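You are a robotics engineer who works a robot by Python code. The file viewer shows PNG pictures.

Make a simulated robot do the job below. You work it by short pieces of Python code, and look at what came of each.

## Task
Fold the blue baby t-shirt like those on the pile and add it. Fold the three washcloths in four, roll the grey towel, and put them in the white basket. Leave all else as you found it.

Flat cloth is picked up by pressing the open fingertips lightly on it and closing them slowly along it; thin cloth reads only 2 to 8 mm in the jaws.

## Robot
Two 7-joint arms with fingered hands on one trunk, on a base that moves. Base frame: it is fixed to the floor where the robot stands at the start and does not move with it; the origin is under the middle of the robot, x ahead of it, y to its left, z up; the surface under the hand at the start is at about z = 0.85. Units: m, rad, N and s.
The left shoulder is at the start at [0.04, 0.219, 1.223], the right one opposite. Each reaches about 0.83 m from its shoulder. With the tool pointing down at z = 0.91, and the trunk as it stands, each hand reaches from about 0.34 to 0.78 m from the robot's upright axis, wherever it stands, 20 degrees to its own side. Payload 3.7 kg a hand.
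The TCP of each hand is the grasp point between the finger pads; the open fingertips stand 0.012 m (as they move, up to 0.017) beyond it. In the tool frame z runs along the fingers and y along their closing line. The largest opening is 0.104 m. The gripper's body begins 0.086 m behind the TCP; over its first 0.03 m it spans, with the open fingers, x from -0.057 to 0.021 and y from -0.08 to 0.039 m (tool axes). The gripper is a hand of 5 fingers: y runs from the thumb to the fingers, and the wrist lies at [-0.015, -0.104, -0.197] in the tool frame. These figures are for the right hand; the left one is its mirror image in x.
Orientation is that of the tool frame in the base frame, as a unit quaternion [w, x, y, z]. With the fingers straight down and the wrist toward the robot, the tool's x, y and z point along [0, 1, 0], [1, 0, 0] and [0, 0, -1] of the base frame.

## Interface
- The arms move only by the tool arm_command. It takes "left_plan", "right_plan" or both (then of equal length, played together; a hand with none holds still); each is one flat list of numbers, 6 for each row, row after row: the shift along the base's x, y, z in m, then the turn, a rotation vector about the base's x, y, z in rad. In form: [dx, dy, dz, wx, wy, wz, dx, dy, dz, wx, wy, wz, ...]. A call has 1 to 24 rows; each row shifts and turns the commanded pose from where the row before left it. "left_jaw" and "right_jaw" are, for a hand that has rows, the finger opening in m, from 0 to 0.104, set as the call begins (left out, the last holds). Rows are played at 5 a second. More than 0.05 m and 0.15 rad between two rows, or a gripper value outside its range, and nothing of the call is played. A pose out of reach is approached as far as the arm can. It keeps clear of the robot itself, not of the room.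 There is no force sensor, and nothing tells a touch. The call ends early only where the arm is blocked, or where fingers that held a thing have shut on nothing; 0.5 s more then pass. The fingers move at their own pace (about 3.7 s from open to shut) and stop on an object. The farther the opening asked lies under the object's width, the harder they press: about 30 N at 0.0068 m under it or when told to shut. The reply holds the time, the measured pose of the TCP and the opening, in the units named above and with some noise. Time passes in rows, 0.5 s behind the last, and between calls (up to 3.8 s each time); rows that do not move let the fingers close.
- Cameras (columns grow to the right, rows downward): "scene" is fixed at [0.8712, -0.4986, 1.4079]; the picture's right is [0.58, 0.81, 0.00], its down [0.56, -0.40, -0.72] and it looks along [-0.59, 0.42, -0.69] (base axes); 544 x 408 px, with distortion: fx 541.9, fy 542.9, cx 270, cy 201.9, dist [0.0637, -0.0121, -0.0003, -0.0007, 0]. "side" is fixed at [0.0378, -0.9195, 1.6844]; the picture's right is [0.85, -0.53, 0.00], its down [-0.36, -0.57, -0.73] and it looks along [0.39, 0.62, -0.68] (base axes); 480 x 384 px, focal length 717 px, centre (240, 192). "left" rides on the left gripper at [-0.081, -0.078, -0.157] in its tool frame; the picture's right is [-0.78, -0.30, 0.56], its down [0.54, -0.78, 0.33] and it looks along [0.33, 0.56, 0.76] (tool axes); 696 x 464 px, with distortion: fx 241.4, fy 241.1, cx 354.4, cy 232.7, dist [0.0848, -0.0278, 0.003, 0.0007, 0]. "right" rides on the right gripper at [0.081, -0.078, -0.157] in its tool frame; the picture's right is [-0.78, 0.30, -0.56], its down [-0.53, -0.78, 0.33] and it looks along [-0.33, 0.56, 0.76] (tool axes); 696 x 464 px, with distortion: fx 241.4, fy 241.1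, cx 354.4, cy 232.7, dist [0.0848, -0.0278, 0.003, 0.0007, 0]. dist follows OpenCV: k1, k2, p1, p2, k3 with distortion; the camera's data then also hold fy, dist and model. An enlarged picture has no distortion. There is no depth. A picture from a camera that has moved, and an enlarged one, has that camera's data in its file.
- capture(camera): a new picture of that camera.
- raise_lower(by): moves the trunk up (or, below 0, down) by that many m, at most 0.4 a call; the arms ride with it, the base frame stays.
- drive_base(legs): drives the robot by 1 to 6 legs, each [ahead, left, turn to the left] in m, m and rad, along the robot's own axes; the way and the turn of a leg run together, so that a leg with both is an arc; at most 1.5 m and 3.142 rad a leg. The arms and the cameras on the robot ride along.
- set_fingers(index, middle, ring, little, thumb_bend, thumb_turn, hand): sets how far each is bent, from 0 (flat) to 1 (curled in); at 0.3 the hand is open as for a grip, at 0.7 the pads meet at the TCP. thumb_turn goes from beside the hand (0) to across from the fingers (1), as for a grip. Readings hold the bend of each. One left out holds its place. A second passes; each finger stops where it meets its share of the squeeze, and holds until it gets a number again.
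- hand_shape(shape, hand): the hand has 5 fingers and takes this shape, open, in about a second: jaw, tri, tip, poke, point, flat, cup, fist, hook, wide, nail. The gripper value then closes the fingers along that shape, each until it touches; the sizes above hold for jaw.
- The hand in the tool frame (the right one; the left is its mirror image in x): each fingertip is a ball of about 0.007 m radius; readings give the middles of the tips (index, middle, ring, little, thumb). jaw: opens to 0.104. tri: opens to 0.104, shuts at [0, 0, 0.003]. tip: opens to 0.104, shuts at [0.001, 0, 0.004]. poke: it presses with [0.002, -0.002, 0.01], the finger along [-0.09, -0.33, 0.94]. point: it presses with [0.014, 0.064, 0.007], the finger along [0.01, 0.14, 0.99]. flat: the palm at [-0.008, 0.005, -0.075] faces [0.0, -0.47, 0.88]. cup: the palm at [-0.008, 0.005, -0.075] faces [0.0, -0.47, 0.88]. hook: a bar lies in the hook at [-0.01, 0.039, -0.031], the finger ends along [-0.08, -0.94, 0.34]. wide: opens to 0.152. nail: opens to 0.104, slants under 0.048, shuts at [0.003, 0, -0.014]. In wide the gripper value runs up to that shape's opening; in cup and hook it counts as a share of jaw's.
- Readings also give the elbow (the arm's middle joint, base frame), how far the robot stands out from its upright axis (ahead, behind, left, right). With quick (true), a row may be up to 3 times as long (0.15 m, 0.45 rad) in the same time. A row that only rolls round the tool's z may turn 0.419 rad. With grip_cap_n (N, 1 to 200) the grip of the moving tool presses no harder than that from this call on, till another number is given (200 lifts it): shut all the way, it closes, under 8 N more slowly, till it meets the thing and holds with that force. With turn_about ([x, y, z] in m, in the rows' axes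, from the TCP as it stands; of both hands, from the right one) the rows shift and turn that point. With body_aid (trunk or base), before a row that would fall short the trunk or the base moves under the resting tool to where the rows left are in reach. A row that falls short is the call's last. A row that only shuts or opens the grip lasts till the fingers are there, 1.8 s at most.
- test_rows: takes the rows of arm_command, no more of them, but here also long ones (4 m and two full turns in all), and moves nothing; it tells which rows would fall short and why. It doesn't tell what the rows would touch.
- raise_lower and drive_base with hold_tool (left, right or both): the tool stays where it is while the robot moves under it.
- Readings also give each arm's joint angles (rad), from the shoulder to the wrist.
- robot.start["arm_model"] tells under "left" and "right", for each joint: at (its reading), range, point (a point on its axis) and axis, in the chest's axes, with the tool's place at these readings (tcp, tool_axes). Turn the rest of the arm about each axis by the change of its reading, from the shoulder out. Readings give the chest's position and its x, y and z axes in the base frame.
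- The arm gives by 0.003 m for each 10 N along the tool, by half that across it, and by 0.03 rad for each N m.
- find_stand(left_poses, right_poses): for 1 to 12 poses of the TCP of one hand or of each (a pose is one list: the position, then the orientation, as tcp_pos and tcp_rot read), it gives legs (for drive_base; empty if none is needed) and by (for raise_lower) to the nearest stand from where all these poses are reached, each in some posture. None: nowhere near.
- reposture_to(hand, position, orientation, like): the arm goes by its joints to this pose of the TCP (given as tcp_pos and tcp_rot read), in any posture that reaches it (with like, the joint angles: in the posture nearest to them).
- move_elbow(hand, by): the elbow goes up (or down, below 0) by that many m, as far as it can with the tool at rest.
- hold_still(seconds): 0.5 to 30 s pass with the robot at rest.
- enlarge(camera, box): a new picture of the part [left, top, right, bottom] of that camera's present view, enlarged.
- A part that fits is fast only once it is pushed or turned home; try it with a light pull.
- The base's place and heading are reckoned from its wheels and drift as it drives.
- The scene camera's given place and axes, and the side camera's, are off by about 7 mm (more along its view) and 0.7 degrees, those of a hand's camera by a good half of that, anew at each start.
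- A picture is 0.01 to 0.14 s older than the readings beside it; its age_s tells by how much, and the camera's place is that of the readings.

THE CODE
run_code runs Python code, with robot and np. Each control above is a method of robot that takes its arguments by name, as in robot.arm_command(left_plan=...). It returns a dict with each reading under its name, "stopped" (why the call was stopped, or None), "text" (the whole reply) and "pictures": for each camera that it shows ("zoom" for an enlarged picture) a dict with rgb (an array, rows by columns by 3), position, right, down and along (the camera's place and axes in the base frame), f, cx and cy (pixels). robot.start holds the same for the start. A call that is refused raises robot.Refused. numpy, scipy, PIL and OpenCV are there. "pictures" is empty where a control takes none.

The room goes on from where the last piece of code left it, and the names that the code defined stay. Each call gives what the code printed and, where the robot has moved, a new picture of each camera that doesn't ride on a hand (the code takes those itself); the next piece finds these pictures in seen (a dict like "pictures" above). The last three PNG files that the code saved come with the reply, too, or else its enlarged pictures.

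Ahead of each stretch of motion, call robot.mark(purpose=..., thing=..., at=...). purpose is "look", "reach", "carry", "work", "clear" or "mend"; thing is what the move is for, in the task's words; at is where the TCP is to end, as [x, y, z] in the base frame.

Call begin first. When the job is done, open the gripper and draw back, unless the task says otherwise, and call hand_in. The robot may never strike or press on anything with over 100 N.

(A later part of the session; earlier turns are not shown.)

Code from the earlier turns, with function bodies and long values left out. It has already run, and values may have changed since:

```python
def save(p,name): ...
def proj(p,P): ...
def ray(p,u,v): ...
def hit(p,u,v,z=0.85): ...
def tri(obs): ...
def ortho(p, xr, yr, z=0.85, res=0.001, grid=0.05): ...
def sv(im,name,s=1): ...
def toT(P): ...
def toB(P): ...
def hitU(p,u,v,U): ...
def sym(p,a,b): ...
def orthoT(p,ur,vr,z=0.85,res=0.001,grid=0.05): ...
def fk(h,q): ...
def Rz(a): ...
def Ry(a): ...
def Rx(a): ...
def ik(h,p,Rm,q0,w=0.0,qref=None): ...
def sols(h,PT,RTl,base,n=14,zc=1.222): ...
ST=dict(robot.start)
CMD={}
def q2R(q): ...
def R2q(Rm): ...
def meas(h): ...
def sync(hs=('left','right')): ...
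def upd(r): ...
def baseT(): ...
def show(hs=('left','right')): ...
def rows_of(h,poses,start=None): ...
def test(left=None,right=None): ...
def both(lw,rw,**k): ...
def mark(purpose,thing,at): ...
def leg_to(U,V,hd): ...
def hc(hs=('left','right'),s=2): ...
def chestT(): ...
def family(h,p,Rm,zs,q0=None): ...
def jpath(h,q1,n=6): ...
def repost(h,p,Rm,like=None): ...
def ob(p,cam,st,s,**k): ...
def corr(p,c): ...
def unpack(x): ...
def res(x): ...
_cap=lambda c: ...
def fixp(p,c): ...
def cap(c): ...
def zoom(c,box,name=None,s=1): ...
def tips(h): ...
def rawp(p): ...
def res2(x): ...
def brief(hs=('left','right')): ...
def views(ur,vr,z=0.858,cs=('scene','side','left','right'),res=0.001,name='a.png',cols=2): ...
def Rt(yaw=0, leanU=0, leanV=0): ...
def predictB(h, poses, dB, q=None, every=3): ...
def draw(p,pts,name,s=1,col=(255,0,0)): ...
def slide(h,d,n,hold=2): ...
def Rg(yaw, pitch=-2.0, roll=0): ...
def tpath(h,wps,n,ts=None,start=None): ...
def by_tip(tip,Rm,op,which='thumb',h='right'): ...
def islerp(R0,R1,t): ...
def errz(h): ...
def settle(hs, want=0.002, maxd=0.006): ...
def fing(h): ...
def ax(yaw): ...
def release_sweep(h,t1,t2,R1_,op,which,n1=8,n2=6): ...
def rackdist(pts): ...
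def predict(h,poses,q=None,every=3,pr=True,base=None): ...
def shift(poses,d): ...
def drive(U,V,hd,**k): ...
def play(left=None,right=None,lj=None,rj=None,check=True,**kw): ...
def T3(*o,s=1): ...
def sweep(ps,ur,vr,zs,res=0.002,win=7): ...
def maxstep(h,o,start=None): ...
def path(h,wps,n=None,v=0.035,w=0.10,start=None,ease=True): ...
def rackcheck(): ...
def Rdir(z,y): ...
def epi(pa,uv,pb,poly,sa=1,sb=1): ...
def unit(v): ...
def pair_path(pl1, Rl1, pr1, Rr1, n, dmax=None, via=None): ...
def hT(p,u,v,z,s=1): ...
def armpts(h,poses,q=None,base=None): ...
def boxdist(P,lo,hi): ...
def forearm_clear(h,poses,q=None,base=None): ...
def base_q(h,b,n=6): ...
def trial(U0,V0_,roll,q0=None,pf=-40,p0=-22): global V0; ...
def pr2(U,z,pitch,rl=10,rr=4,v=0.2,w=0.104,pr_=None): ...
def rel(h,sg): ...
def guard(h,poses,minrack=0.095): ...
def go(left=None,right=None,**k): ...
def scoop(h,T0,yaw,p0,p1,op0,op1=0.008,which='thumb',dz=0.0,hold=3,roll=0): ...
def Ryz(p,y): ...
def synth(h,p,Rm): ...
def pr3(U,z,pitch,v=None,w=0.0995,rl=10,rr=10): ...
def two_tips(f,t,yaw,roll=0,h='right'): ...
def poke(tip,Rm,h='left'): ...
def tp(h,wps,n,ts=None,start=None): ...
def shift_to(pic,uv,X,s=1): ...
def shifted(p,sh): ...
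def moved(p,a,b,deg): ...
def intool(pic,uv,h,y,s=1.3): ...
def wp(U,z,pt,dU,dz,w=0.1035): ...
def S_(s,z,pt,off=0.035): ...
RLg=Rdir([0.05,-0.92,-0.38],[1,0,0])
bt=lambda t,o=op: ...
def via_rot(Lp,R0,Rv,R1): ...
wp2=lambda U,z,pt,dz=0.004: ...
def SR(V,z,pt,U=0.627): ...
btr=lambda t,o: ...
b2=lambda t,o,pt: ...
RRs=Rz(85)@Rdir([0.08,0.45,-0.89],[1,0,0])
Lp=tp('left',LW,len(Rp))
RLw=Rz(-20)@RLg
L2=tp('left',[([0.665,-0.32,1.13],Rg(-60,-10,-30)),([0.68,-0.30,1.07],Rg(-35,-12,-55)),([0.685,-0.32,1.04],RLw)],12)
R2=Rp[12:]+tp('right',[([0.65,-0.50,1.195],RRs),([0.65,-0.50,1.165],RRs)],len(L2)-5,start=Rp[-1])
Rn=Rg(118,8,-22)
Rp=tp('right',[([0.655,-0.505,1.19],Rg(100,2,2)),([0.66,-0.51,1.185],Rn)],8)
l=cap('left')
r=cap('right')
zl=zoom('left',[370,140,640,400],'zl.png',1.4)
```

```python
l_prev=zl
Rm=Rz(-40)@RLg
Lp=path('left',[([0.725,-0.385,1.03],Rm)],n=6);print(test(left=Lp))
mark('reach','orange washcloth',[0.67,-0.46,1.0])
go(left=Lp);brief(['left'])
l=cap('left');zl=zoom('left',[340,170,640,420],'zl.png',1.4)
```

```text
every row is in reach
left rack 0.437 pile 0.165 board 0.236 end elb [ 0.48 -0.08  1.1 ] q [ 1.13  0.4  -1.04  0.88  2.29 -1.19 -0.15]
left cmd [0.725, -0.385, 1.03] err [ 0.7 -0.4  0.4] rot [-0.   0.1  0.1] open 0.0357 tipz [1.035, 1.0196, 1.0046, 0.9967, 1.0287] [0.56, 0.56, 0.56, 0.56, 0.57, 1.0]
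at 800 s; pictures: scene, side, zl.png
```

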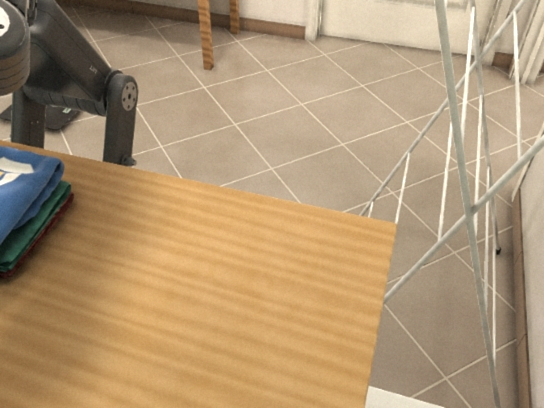

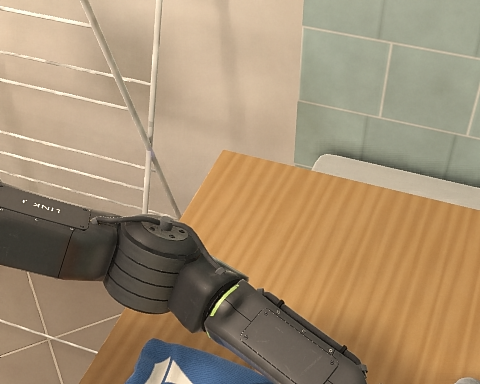

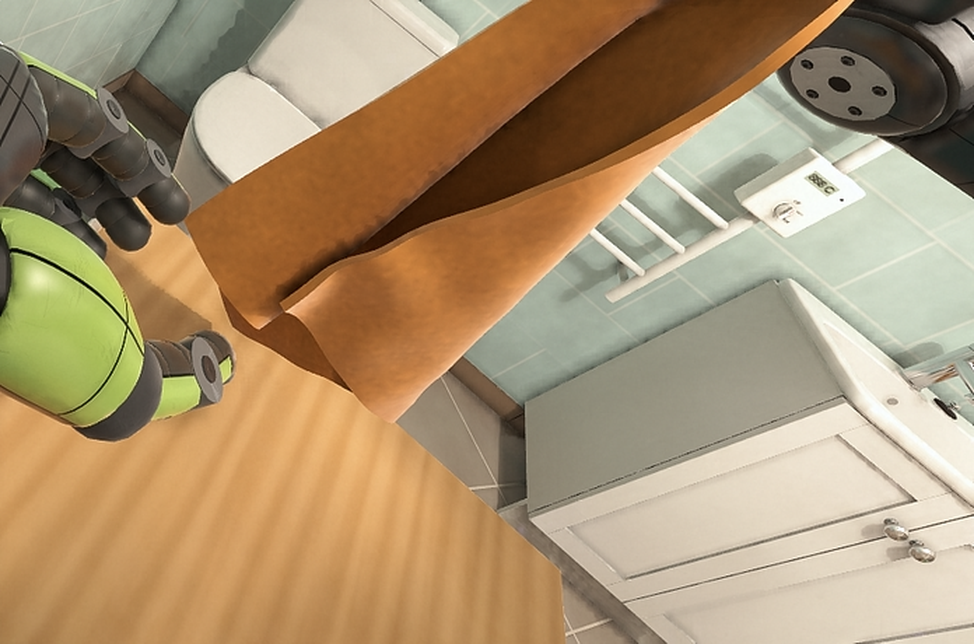

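```python
B=T3((l_prev,300,351),(zl,281,304),s=1.4)
T3((l_prev,408,483),(zl,392,421),s=1.4);C=T3((l_prev,267,360),(zl,258,329),s=1.4);T3((l_prev,222,260),(zl,186,222),s=1.4)
top=[(300,351),(325,333),(345,319),(400,297),(450,275),(500,255),(600,210),(680,160)]
E1=[epi(zl,uv,l_prev,top,1.4,1.4) for uv in [(310,283),(345,260),(420,228),(520,195),(640,140)]]
side=[(303,358),(320,378),(335,400),(360,440),(385,468),(408,483)]
E2=[epi(zl,uv,l_prev,side,1.4,1.4) for uv in [(297,316),(320,347),(350,388)]]
inner=[(267,360),(310,338),(380,288),(460,225),(540,165),(580,140)]
E3=[epi(zl,uv,l_prev,inner,1.4,1.4) for uv in [(340,262),(400,212),(470,152),(560,80)]]
```

```text
[ 0.669 -0.505  0.961] [0.0018, 0.0018]
[ 0.577 -0.524  0.945] [0.0075, 0.0075]
[ 0.674 -0.477  0.959] [0.0, 0.0]
[ 0.734 -0.475  0.979] [0.0005, 0.0005]
[ 0.668 -0.506  0.98 ] 0.0
[ 0.666 -0.506  1.004] 0.0001
[ 0.656 -0.504  1.042] 0.0
[ 0.646 -0.491  1.085] 0.0001
[ 0.636 -0.491  1.126] 0.0001
[ 0.663 -0.491  0.971] 0.0
[ 0.658 -0.451  0.996] 0.0
[ 0.653 -0.414  1.02 ] 0.0
[ 0.668 -0.497  1.006] 0.0
[ 0.667 -0.502  1.043] 0.0002
[ 0.667 -0.505  1.081] 0.0003
[ 0.665 -0.507  1.123] 0.0002
at 800 s; pictures: none, as the robot has not moved
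```

```python
import inspect
print(brief.__doc__)
print(CMD)
l0=cap('left'); r0=cap('right')
from PIL import Image
Image.fromarray(l0['rgb']).resize((1392,928),Image.LANCZOS).save('l0.png')
Image.fromarray(r0['rgb']).resize((1392,928),Image.LANCZOS).save('r0.png')
```

```text
None
{'left': (array([ 0.725, -0.385,  1.03 ]), array([[ 0.245,  0.795, -0.555],
       [ 0.292, -0.606, -0.739],
       [-0.924,  0.019, -0.381]])), 'right': (array([ 0.66 , -0.51 ,  1.185]), array([[-0.794, -0.465,  0.391],
       [-0.481,  0.874,  0.062],
       [-0.371, -0.139, -0.918]]))}
at 802 s; pictures: l0.png, r0.png
```

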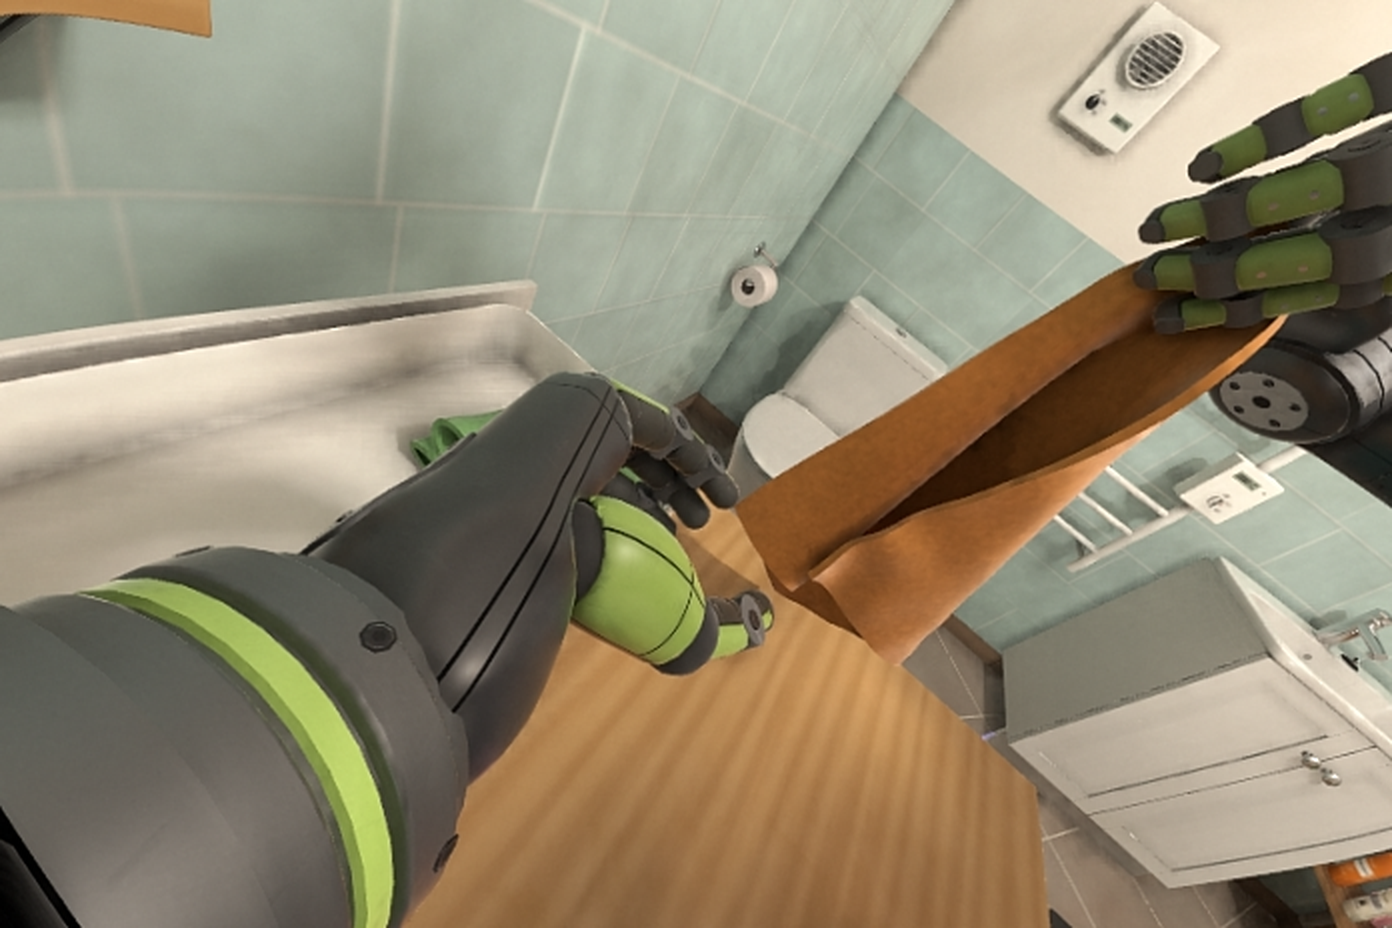

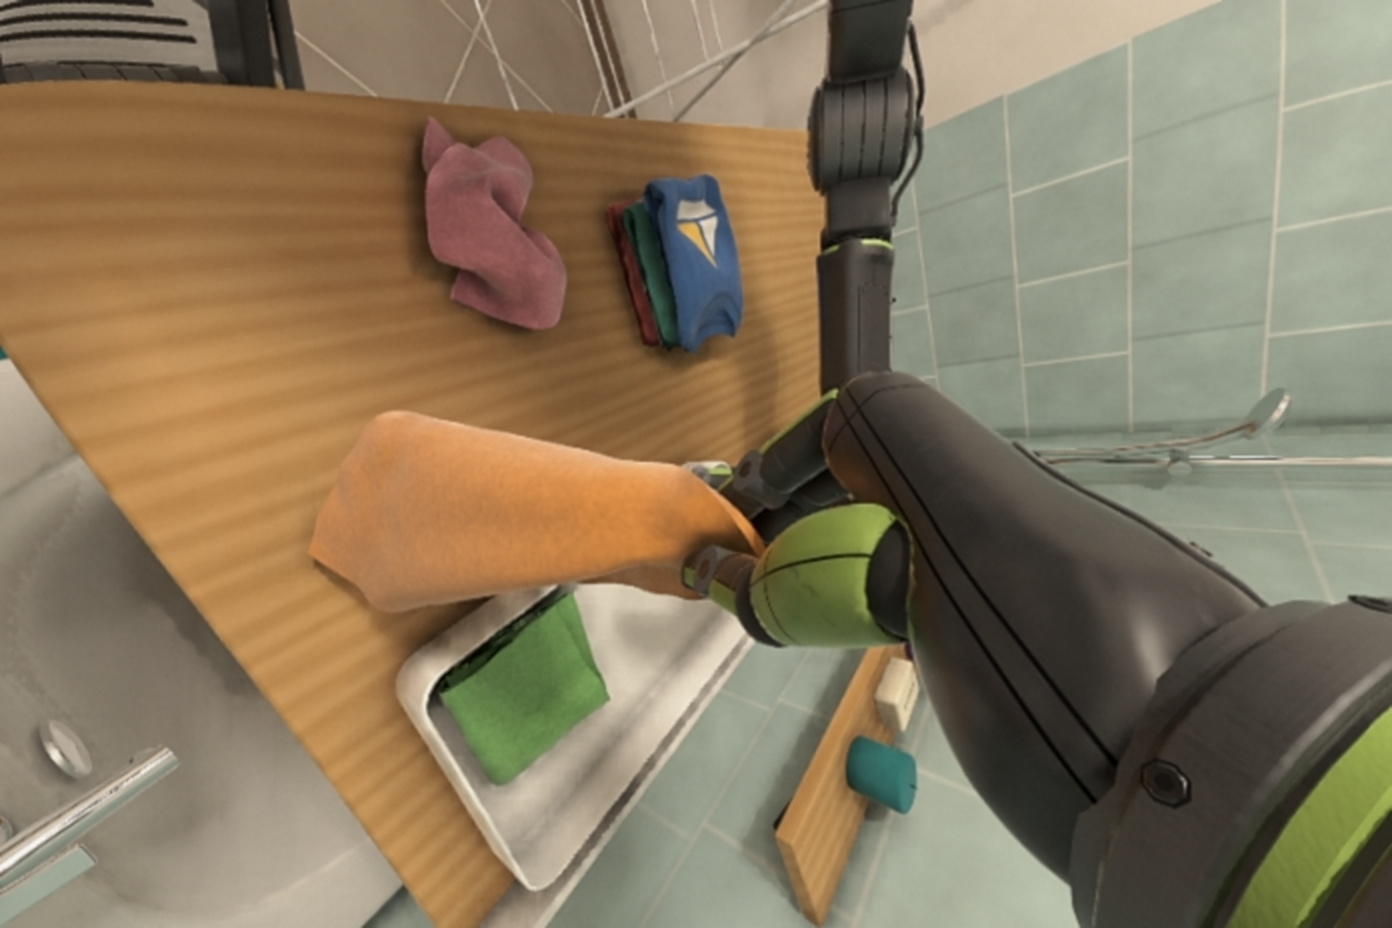

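```python
z1=zoom('left',[350,130,650,380],'z1.png',1.6)
z2=zoom('left',[360,230,480,340],'z2.png',1.6)
print(z1['rgb'].shape,z2['rgb'].shape, z1['position'], z1['right'],z1['down'],z1['along'])
print(tips('left')); print(tips('right'))
print(ST.keys())
```

```text
(460, 696, 3) (460, 696, 3) [ 0.262 -0.721  1.165] [-0.811  0.309  0.496] [-0.107  0.756 -0.646] [-0.574 -0.577 -0.58 ]
[[ 0.742 -0.405  1.035]
 [ 0.747 -0.4    1.02 ]
 [ 0.752 -0.392  1.005]
 [ 0.765 -0.381  0.997]
 [ 0.703 -0.372  1.029]]
[[ 0.653 -0.508  1.178]
 [ 0.67  -0.506  1.185]
 [ 0.683 -0.499  1.195]
 [ 0.689 -0.49   1.212]
 [ 0.662 -0.516  1.183]]
dict_keys(['stopped', 'text', 't', 'left_tcp_pos', 'left_tcp_rot', 'left_opening', 'left_shape', 'left_bend', 'left_fingertips', 'left_joint angles', 'left_elbow', 'right_tcp_pos', 'right_tcp_rot', 'right_opening', 'right_shape', 'right_bend', 'right_fingertips', 'right_joint angles', 'right_elbow', 'trunk travel left (down, up)', 'robot x, y, heading', 'stands out', 'chest position', 'chest axes', 'pictures', 'arm_model', "right joints allow a turn about the tool's z of", "left joints allow a turn about the tool's z of", 'left hand out of reach, approached as far as the arm can'])
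at 802 s; pictures: z1.png, z2.png
```

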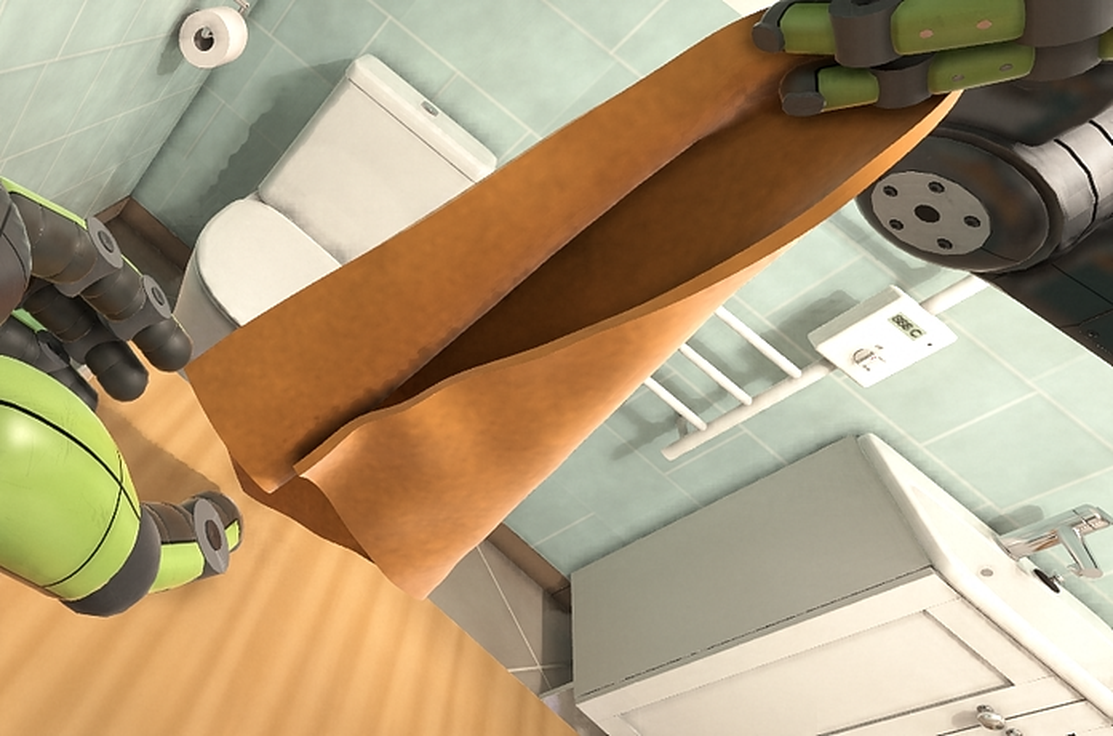

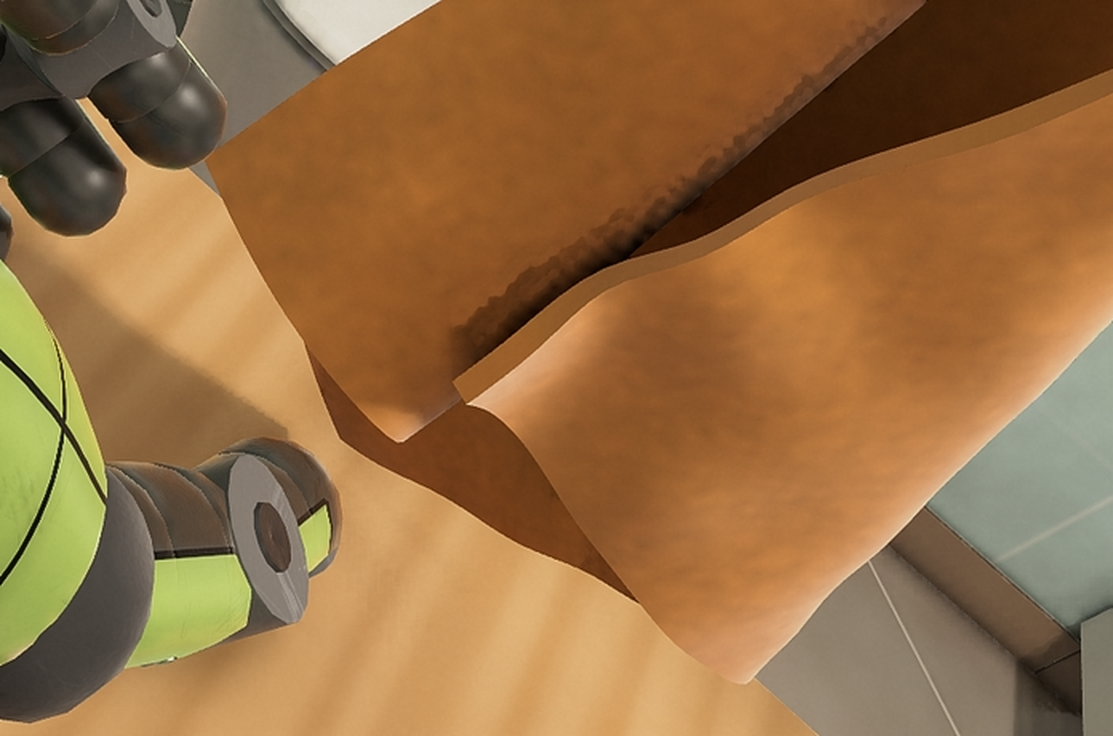

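```python
zA=z1
RL1=Rz(-42)@RLg
tgt=np.array([0.725,-0.41,1.095])
mark('reach','second corner of the orange washcloth',tgt)
go(left=path('left',[(tgt,RL1)],n=5))
robot.hold_still(seconds=0.5)
l1=cap('left'); sv(l1['rgb'],'l1.png',2)
zB=zoom('left',[300,150,640,400],'zB.png',1.6)
sv(zA['rgb'],'zA.png',1.6)
print(toT(zA['position']),toT(zB['position']))
```

```text
left rack 0.514 pile 0.175 board 0.247 end elb [ 0.49 -0.09  1.13] q [ 1.24  0.38 -1.06  0.93  2.29 -1.19 -0.02]
[ 0.732 -0.231  1.165] [ 0.738 -0.256  1.229]
at 804 s; pictures: scene, side, l1.png, zB.png, zA.png
```

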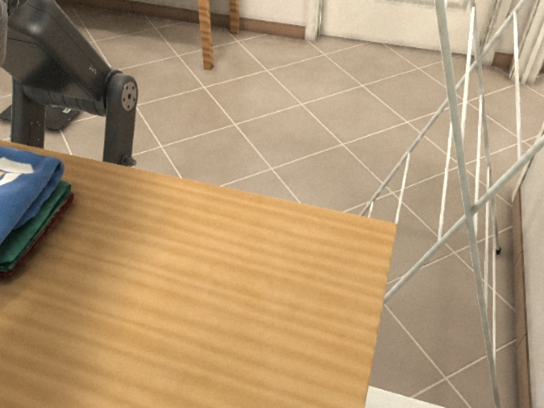

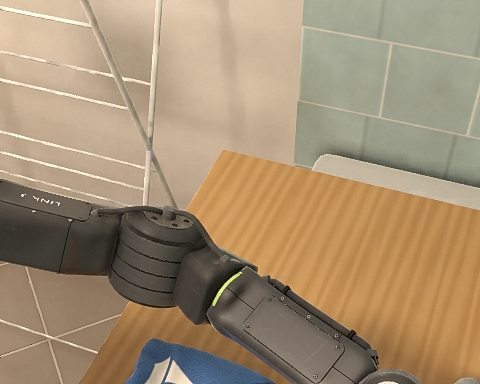

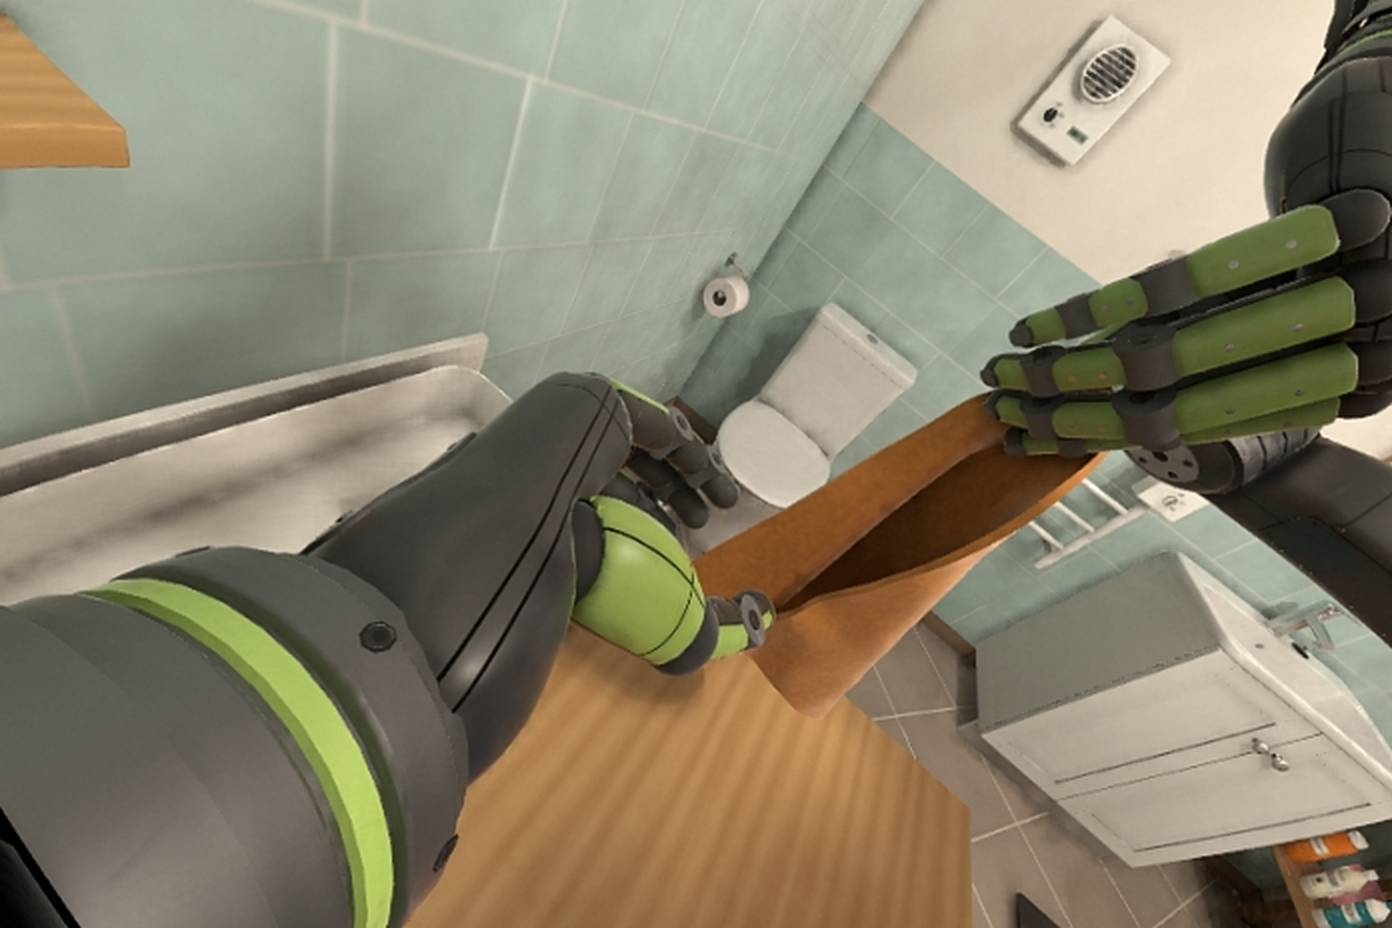

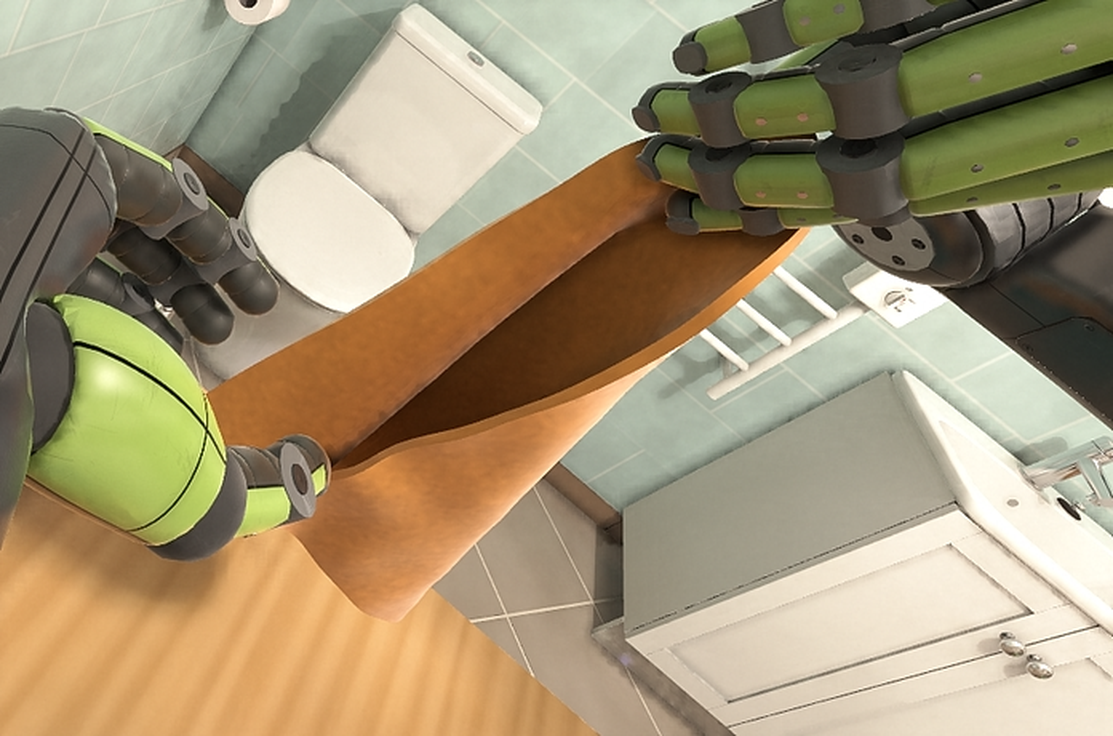

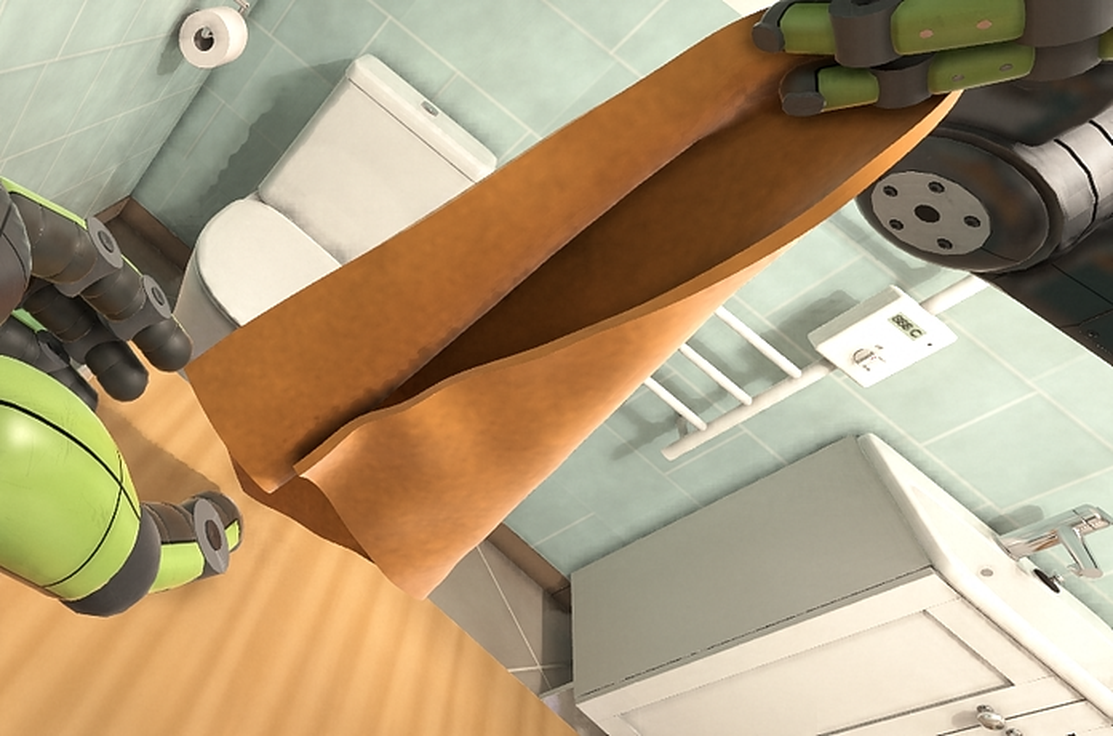

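```python
print('R index'); T3((zA,800,100),(zB,688,212),s=1.6)
print('bulge'); T3((zA,425,598),(zB,395,620),s=1.6)
print('kink'); T3((zA,452,380),(zB,408,443),s=1.6)
print('kink2'); T3((zA,368,415),(zB,345,473),s=1.6)
edgeB=[(805,233),(770,268),(700,320),(640,358),(560,396),(480,428),(408,443),(345,473)]
for uv in [(950,108),(880,170),(780,240),(700,285),(620,318),(540,352)]: epi(zA,uv,zB,edgeB,1.6,1.6)
edgeC=[(660,208),(620,232),(540,292),(470,352),(400,408),(345,458)]
print('C')
for uv in [(700,143),(600,215),(500,295),(420,368)]: epi(zA,uv,zB,edgeC,1.6,1.6)
for z in (0.95,0.96,0.97,0.98): print(z,hT(zA,297,468,z,1.6),hT(zA,270,492,z,1.6))
def rayT(p,u,v,s=1.6):
    d=toT(ray(p,u/s,v/s));return toT(p['position']),d
for nm,pts in (('B',edgeB),('C',edgeC)):
    for uv in pts:
        o,d=rayT(zB,*uv); print(nm,uv,[np.round(o+d*(V-o[1])/d[1],3) for V in (-0.47,-0.49,-0.51)])
```

```text
R index
[ 0.655 -0.506  1.175] [0.0002, 0.0002]
bulge
[ 0.594 -0.494  0.96 ] [0.0016, 0.0016]
kink
[ 0.659 -0.488  1.048] [0.0006, 0.0006]
kink2
[ 0.667 -0.488  1.013] [0.0024, 0.0024]
[ 0.632 -0.499  1.192] 0.0004
[ 0.623 -0.514  1.174] 0.0
[ 0.627 -0.502  1.145] 0.0
[ 0.634 -0.493  1.124] 0.0
[ 0.646 -0.476  1.105] 0.0
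[ 0.653 -0.475  1.081] 0.0
C
[ 0.662 -0.513  1.152] 0.0
[ 0.672 -0.483  1.123] 0.0
[ 0.677 -0.464  1.091] 0.0
[ 0.671 -0.485  1.044] 0.0
0.95 [ 0.665 -0.514  0.95 ] [ 0.671 -0.487  0.95 ]
0.96 [ 0.668 -0.501  0.96 ] [ 0.674 -0.475  0.96 ]
0.97 [ 0.671 -0.488  0.97 ] [ 0.676 -0.463  0.97 ]
0.98 [ 0.674 -0.474  0.98 ] [ 0.679 -0.452  0.98 ]
B (805, 233) [array([ 0.645, -0.47 ,  1.197]), array([ 0.637, -0.49 ,  1.193]), array([ 0.628, -0.51 ,  1.19 ])]
B (770, 268) [array([ 0.643, -0.47 ,  1.185]), array([ 0.634, -0.49 ,  1.181]), array([ 0.625, -0.51 ,  1.177])]
B (700, 320) [array([ 0.642, -0.47 ,  1.163]), array([ 0.633, -0.49 ,  1.157]), array([ 0.624, -0.51 ,  1.15 ])]
B (640, 358) [array([ 0.642, -0.47 ,  1.143]), array([ 0.634, -0.49 ,  1.135]), array([ 0.625, -0.51 ,  1.127])]
B (560, 396) [array([ 0.647, -0.47 ,  1.116]), array([ 0.638, -0.49 ,  1.106]), array([ 0.63 , -0.51 ,  1.095])]
B (480, 428) [array([ 0.653, -0.47 ,  1.087]), array([ 0.646, -0.49 ,  1.074]), array([ 0.638, -0.51 ,  1.061])]
B (408, 443) [array([ 0.664, -0.47 ,  1.062]), array([ 0.657, -0.49 ,  1.046]), array([ 0.651, -0.51 ,  1.031])]
B (345, 473) [array([ 0.67, -0.47,  1.03]), array([ 0.664, -0.49 ,  1.012]), array([ 0.657, -0.51 ,  0.993])]
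C (660, 208) [array([ 0.673, -0.47 ,  1.179]), array([ 0.667, -0.49 ,  1.175]), array([ 0.661, -0.51 ,  1.17 ])]
C (620, 232) [array([ 0.675, -0.47 ,  1.168]), array([ 0.669, -0.49 ,  1.162]), array([ 0.663, -0.51 ,  1.156])]
C (540, 292) [array([ 0.676, -0.47 ,  1.139]), array([ 0.67, -0.49,  1.13]), array([ 0.665, -0.51 ,  1.122])]
C (470, 352) [array([ 0.675, -0.47 ,  1.107]), array([ 0.67 , -0.49 ,  1.096]), array([ 0.664, -0.51 ,  1.085])]
C (400, 408) [array([ 0.676, -0.47 ,  1.072]), array([ 0.67 , -0.49 ,  1.057]), array([ 0.664, -0.51 ,  1.042])]
C (345, 458) [array([ 0.674, -0.47 ,  1.036]), array([ 0.669, -0.49 ,  1.018]), array([ 0.663, -0.51 ,  1.   ])]
at 804 s; pictures: none, as the robot has not moved
```

```python
p1,_=by_tip([0.663,-0.462,1.117],RL1,0.042,'fing','left')
print(p1)
go(left=path('left',[(p1,RL1)],n=6),lj=0.042)
print(tips('left'))
zC=zoom('left',[280,150,580,380],'zC.png',1.6)
r1=cap('right'); zr=zoom('right',[130,160,430,360],'zr.png',1.6)
```

```text
[ 0.643 -0.442  1.12 ]
left rack 0.498 pile 0.194 board 0.269 end elb [ 0.46 -0.04  1.12] q [ 1.17  0.56 -1.08  1.46  2.2  -0.94  0.28]
[[ 0.661 -0.464  1.124]
 [ 0.664 -0.458  1.109]
 [ 0.671 -0.451  1.095]
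 [ 0.683 -0.439  1.086]
 [ 0.618 -0.425  1.118]]
at 805 s; pictures: scene, side, zC.png, zr.png
```

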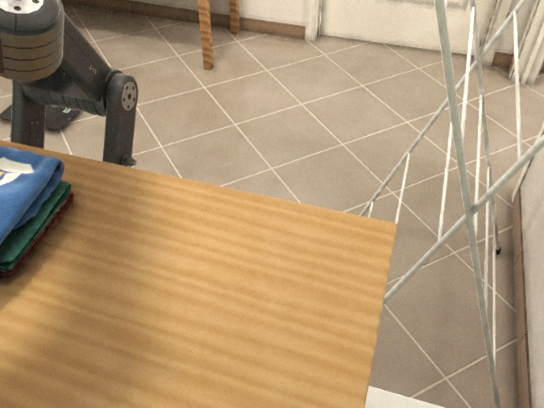

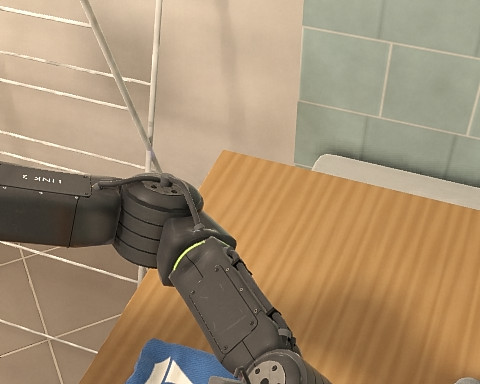

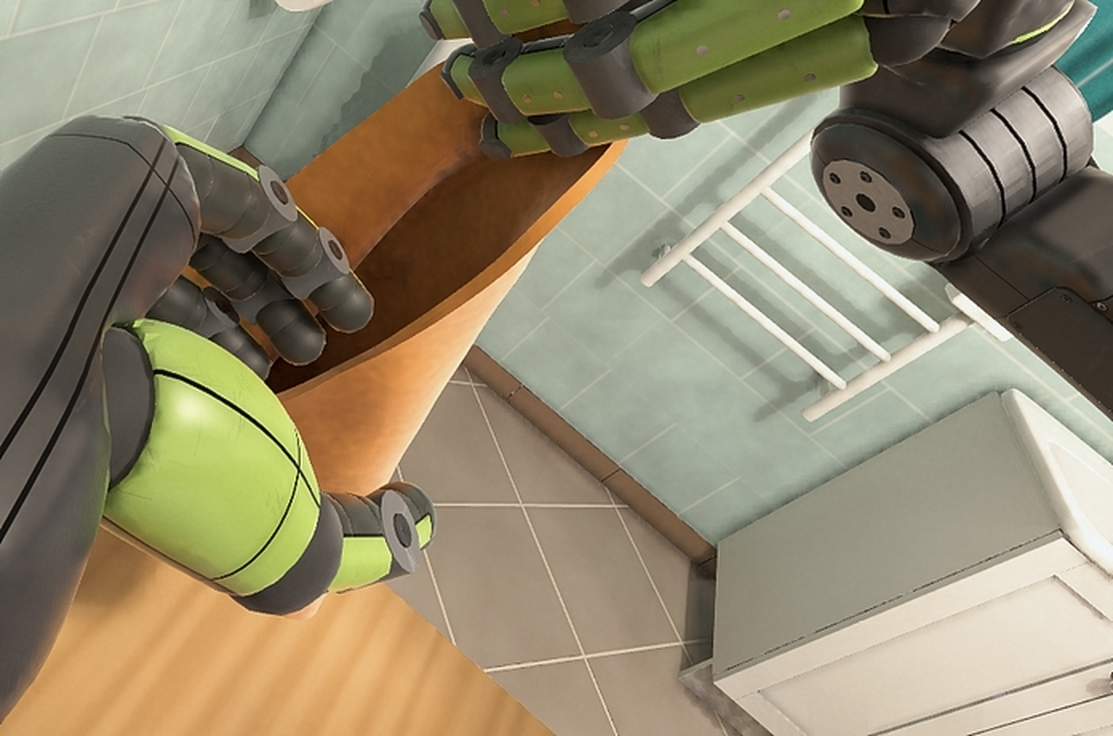

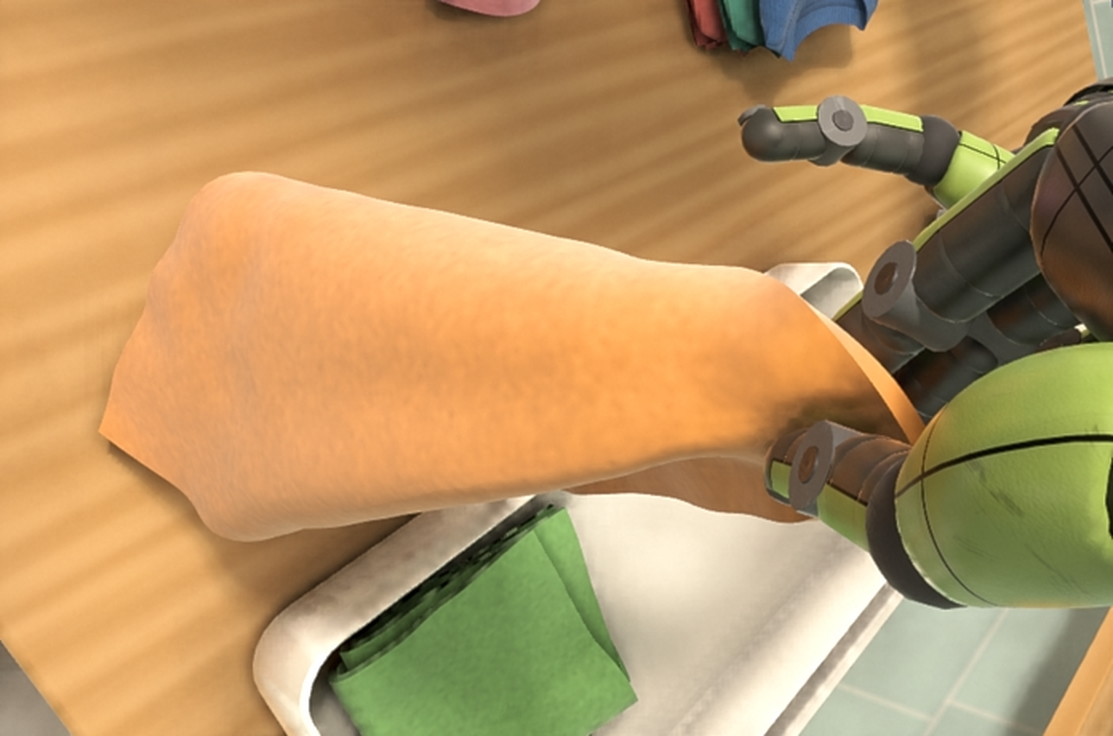

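```python
eBc=[(622,145),(580,190),(530,237),(480,285),(420,325),(350,363),(278,400)]
for uv in edgeB[:7]: epi(zB,uv,zC,eBc,1.6,1.6)
print('C')
eCc=[(480,155),(440,180),(400,218),(355,270),(300,340),(268,380)]
for uv in edgeC[:5]: epi(zB,uv,zC,eCc,1.6,1.6)
print('bulge'); T3((zB,395,620),(zC,312,615),s=1.6)
print(toT(zC['position']))
```

```text
[ 0.634 -0.495  1.193] 0.0001
[ 0.635 -0.488  1.181] 0.0001
[ 0.636 -0.483  1.159] 0.0001
[ 0.639 -0.479  1.139] 0.0001
[ 0.646 -0.473  1.115] 0.0
[ 0.654 -0.467  1.089] 0.0
[ 0.658 -0.492  1.048] 0.0023
C
[ 0.662 -0.502  1.169] 0.003
[ 0.663 -0.512  1.156] 0.0
[ 0.667 -0.501  1.125] 0.0001
[ 0.667 -0.499  1.091] 0.0001
[ 0.667 -0.501  1.049] 0.0001
bulge
[ 0.584 -0.514  0.939] [0.001, 0.001]
[ 0.655 -0.288  1.255]
at 805 s; pictures: none, as the robot has not moved
```

```python
a,_=by_tip([0.659,-0.483,1.115],RL1,0.036,'fing','left')
b,_=by_tip([0.644,-0.501,1.108],RL1,0.036,'fing','left')
print(a,b)
go(left=tp('left',[(a,RL1),(b,RL1)],6)+[(b,RL1)],lj=0.036)
print(tips('left'))
zD=zoom('left',[280,150,580,380],'zD.png',1.6)
zr=zoom('right',[130,160,430,360],'zr.png',1.6)
```

```text
[ 0.641 -0.465  1.118] [ 0.626 -0.483  1.111]
left rack 0.500 pile 0.192 board 0.267 end elb [ 0.47 -0.06  1.12] q [ 1.18  0.5  -1.14  1.52  2.14 -0.83  0.34]
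[[ 0.641 -0.503  1.115]
 [ 0.645 -0.498  1.099]
 [ 0.652 -0.492  1.086]
 [ 0.665 -0.48   1.076]
 [ 0.605 -0.469  1.11 ]]
at 808 s; pictures: scene, side, zD.png, zr.png
```

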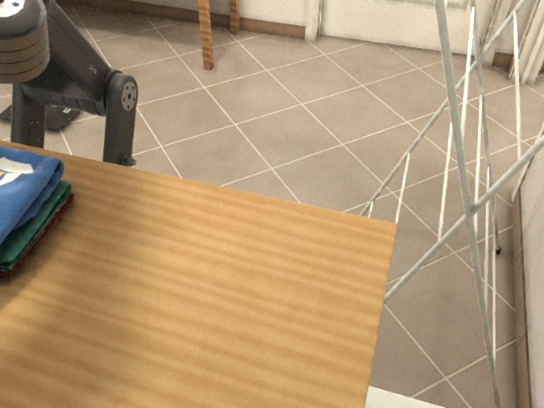

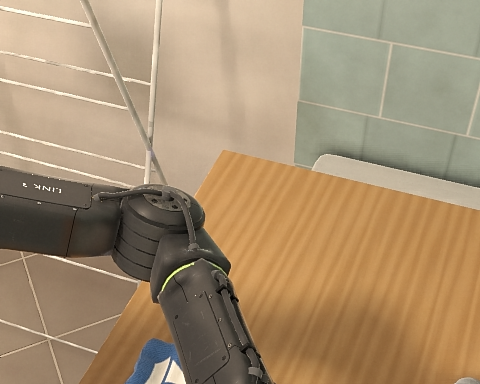

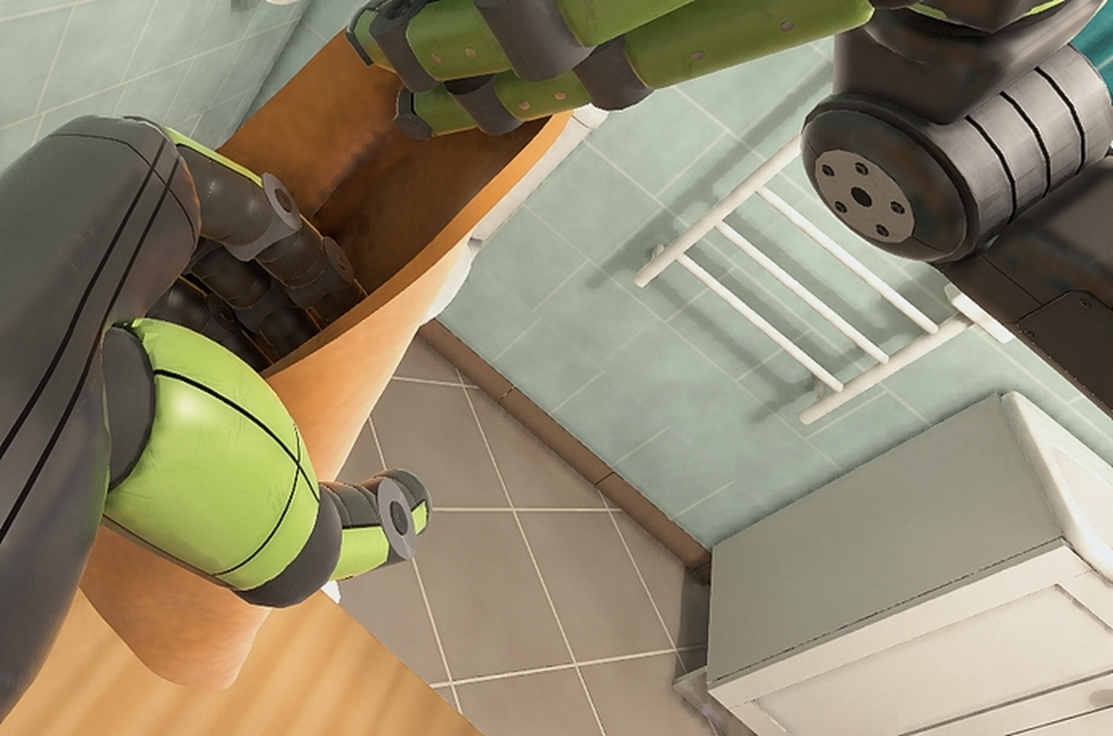

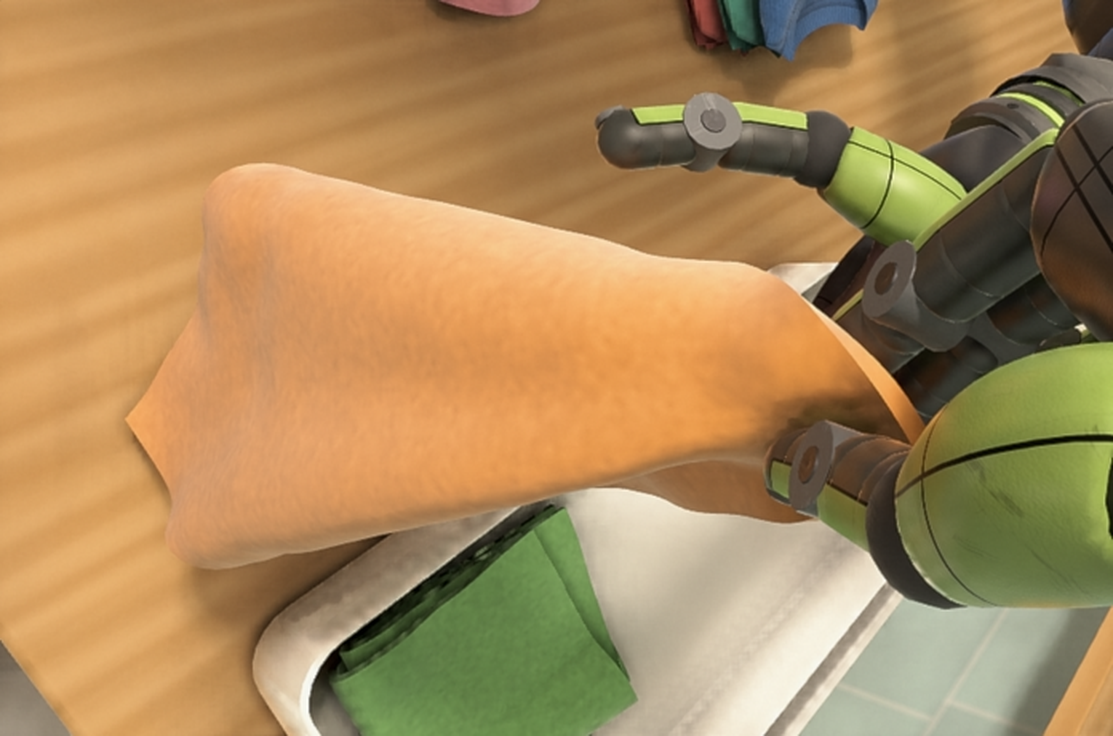

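```python
c1=np.array([0.632,-0.478,1.06]); c2=np.array([0.638,-0.479,1.008])
go(left=tp('left',[(c1,RL1),(c2,RL1)],10)+[(c2,RL1)],lj=0.032)
print(tips('left'))
zE=zoom('left',[230,150,590,420],'zE.png',1.6)
zr=zoom('right',[130,160,430,360],'zr.png',1.6)
```

```text
left rack 0.505 pile 0.141 board 0.214 end elb [ 0.45 -0.07  1.07] q [ 1.    0.44 -1.14  1.34  2.18 -0.85  0.05]
[[ 0.652 -0.499  1.012]
 [ 0.657 -0.493  0.996]
 [ 0.664 -0.486  0.981]
 [ 0.676 -0.474  0.972]
 [ 0.619 -0.467  1.006]]
at 814 s; pictures: scene, side, zE.png, zr.png
```

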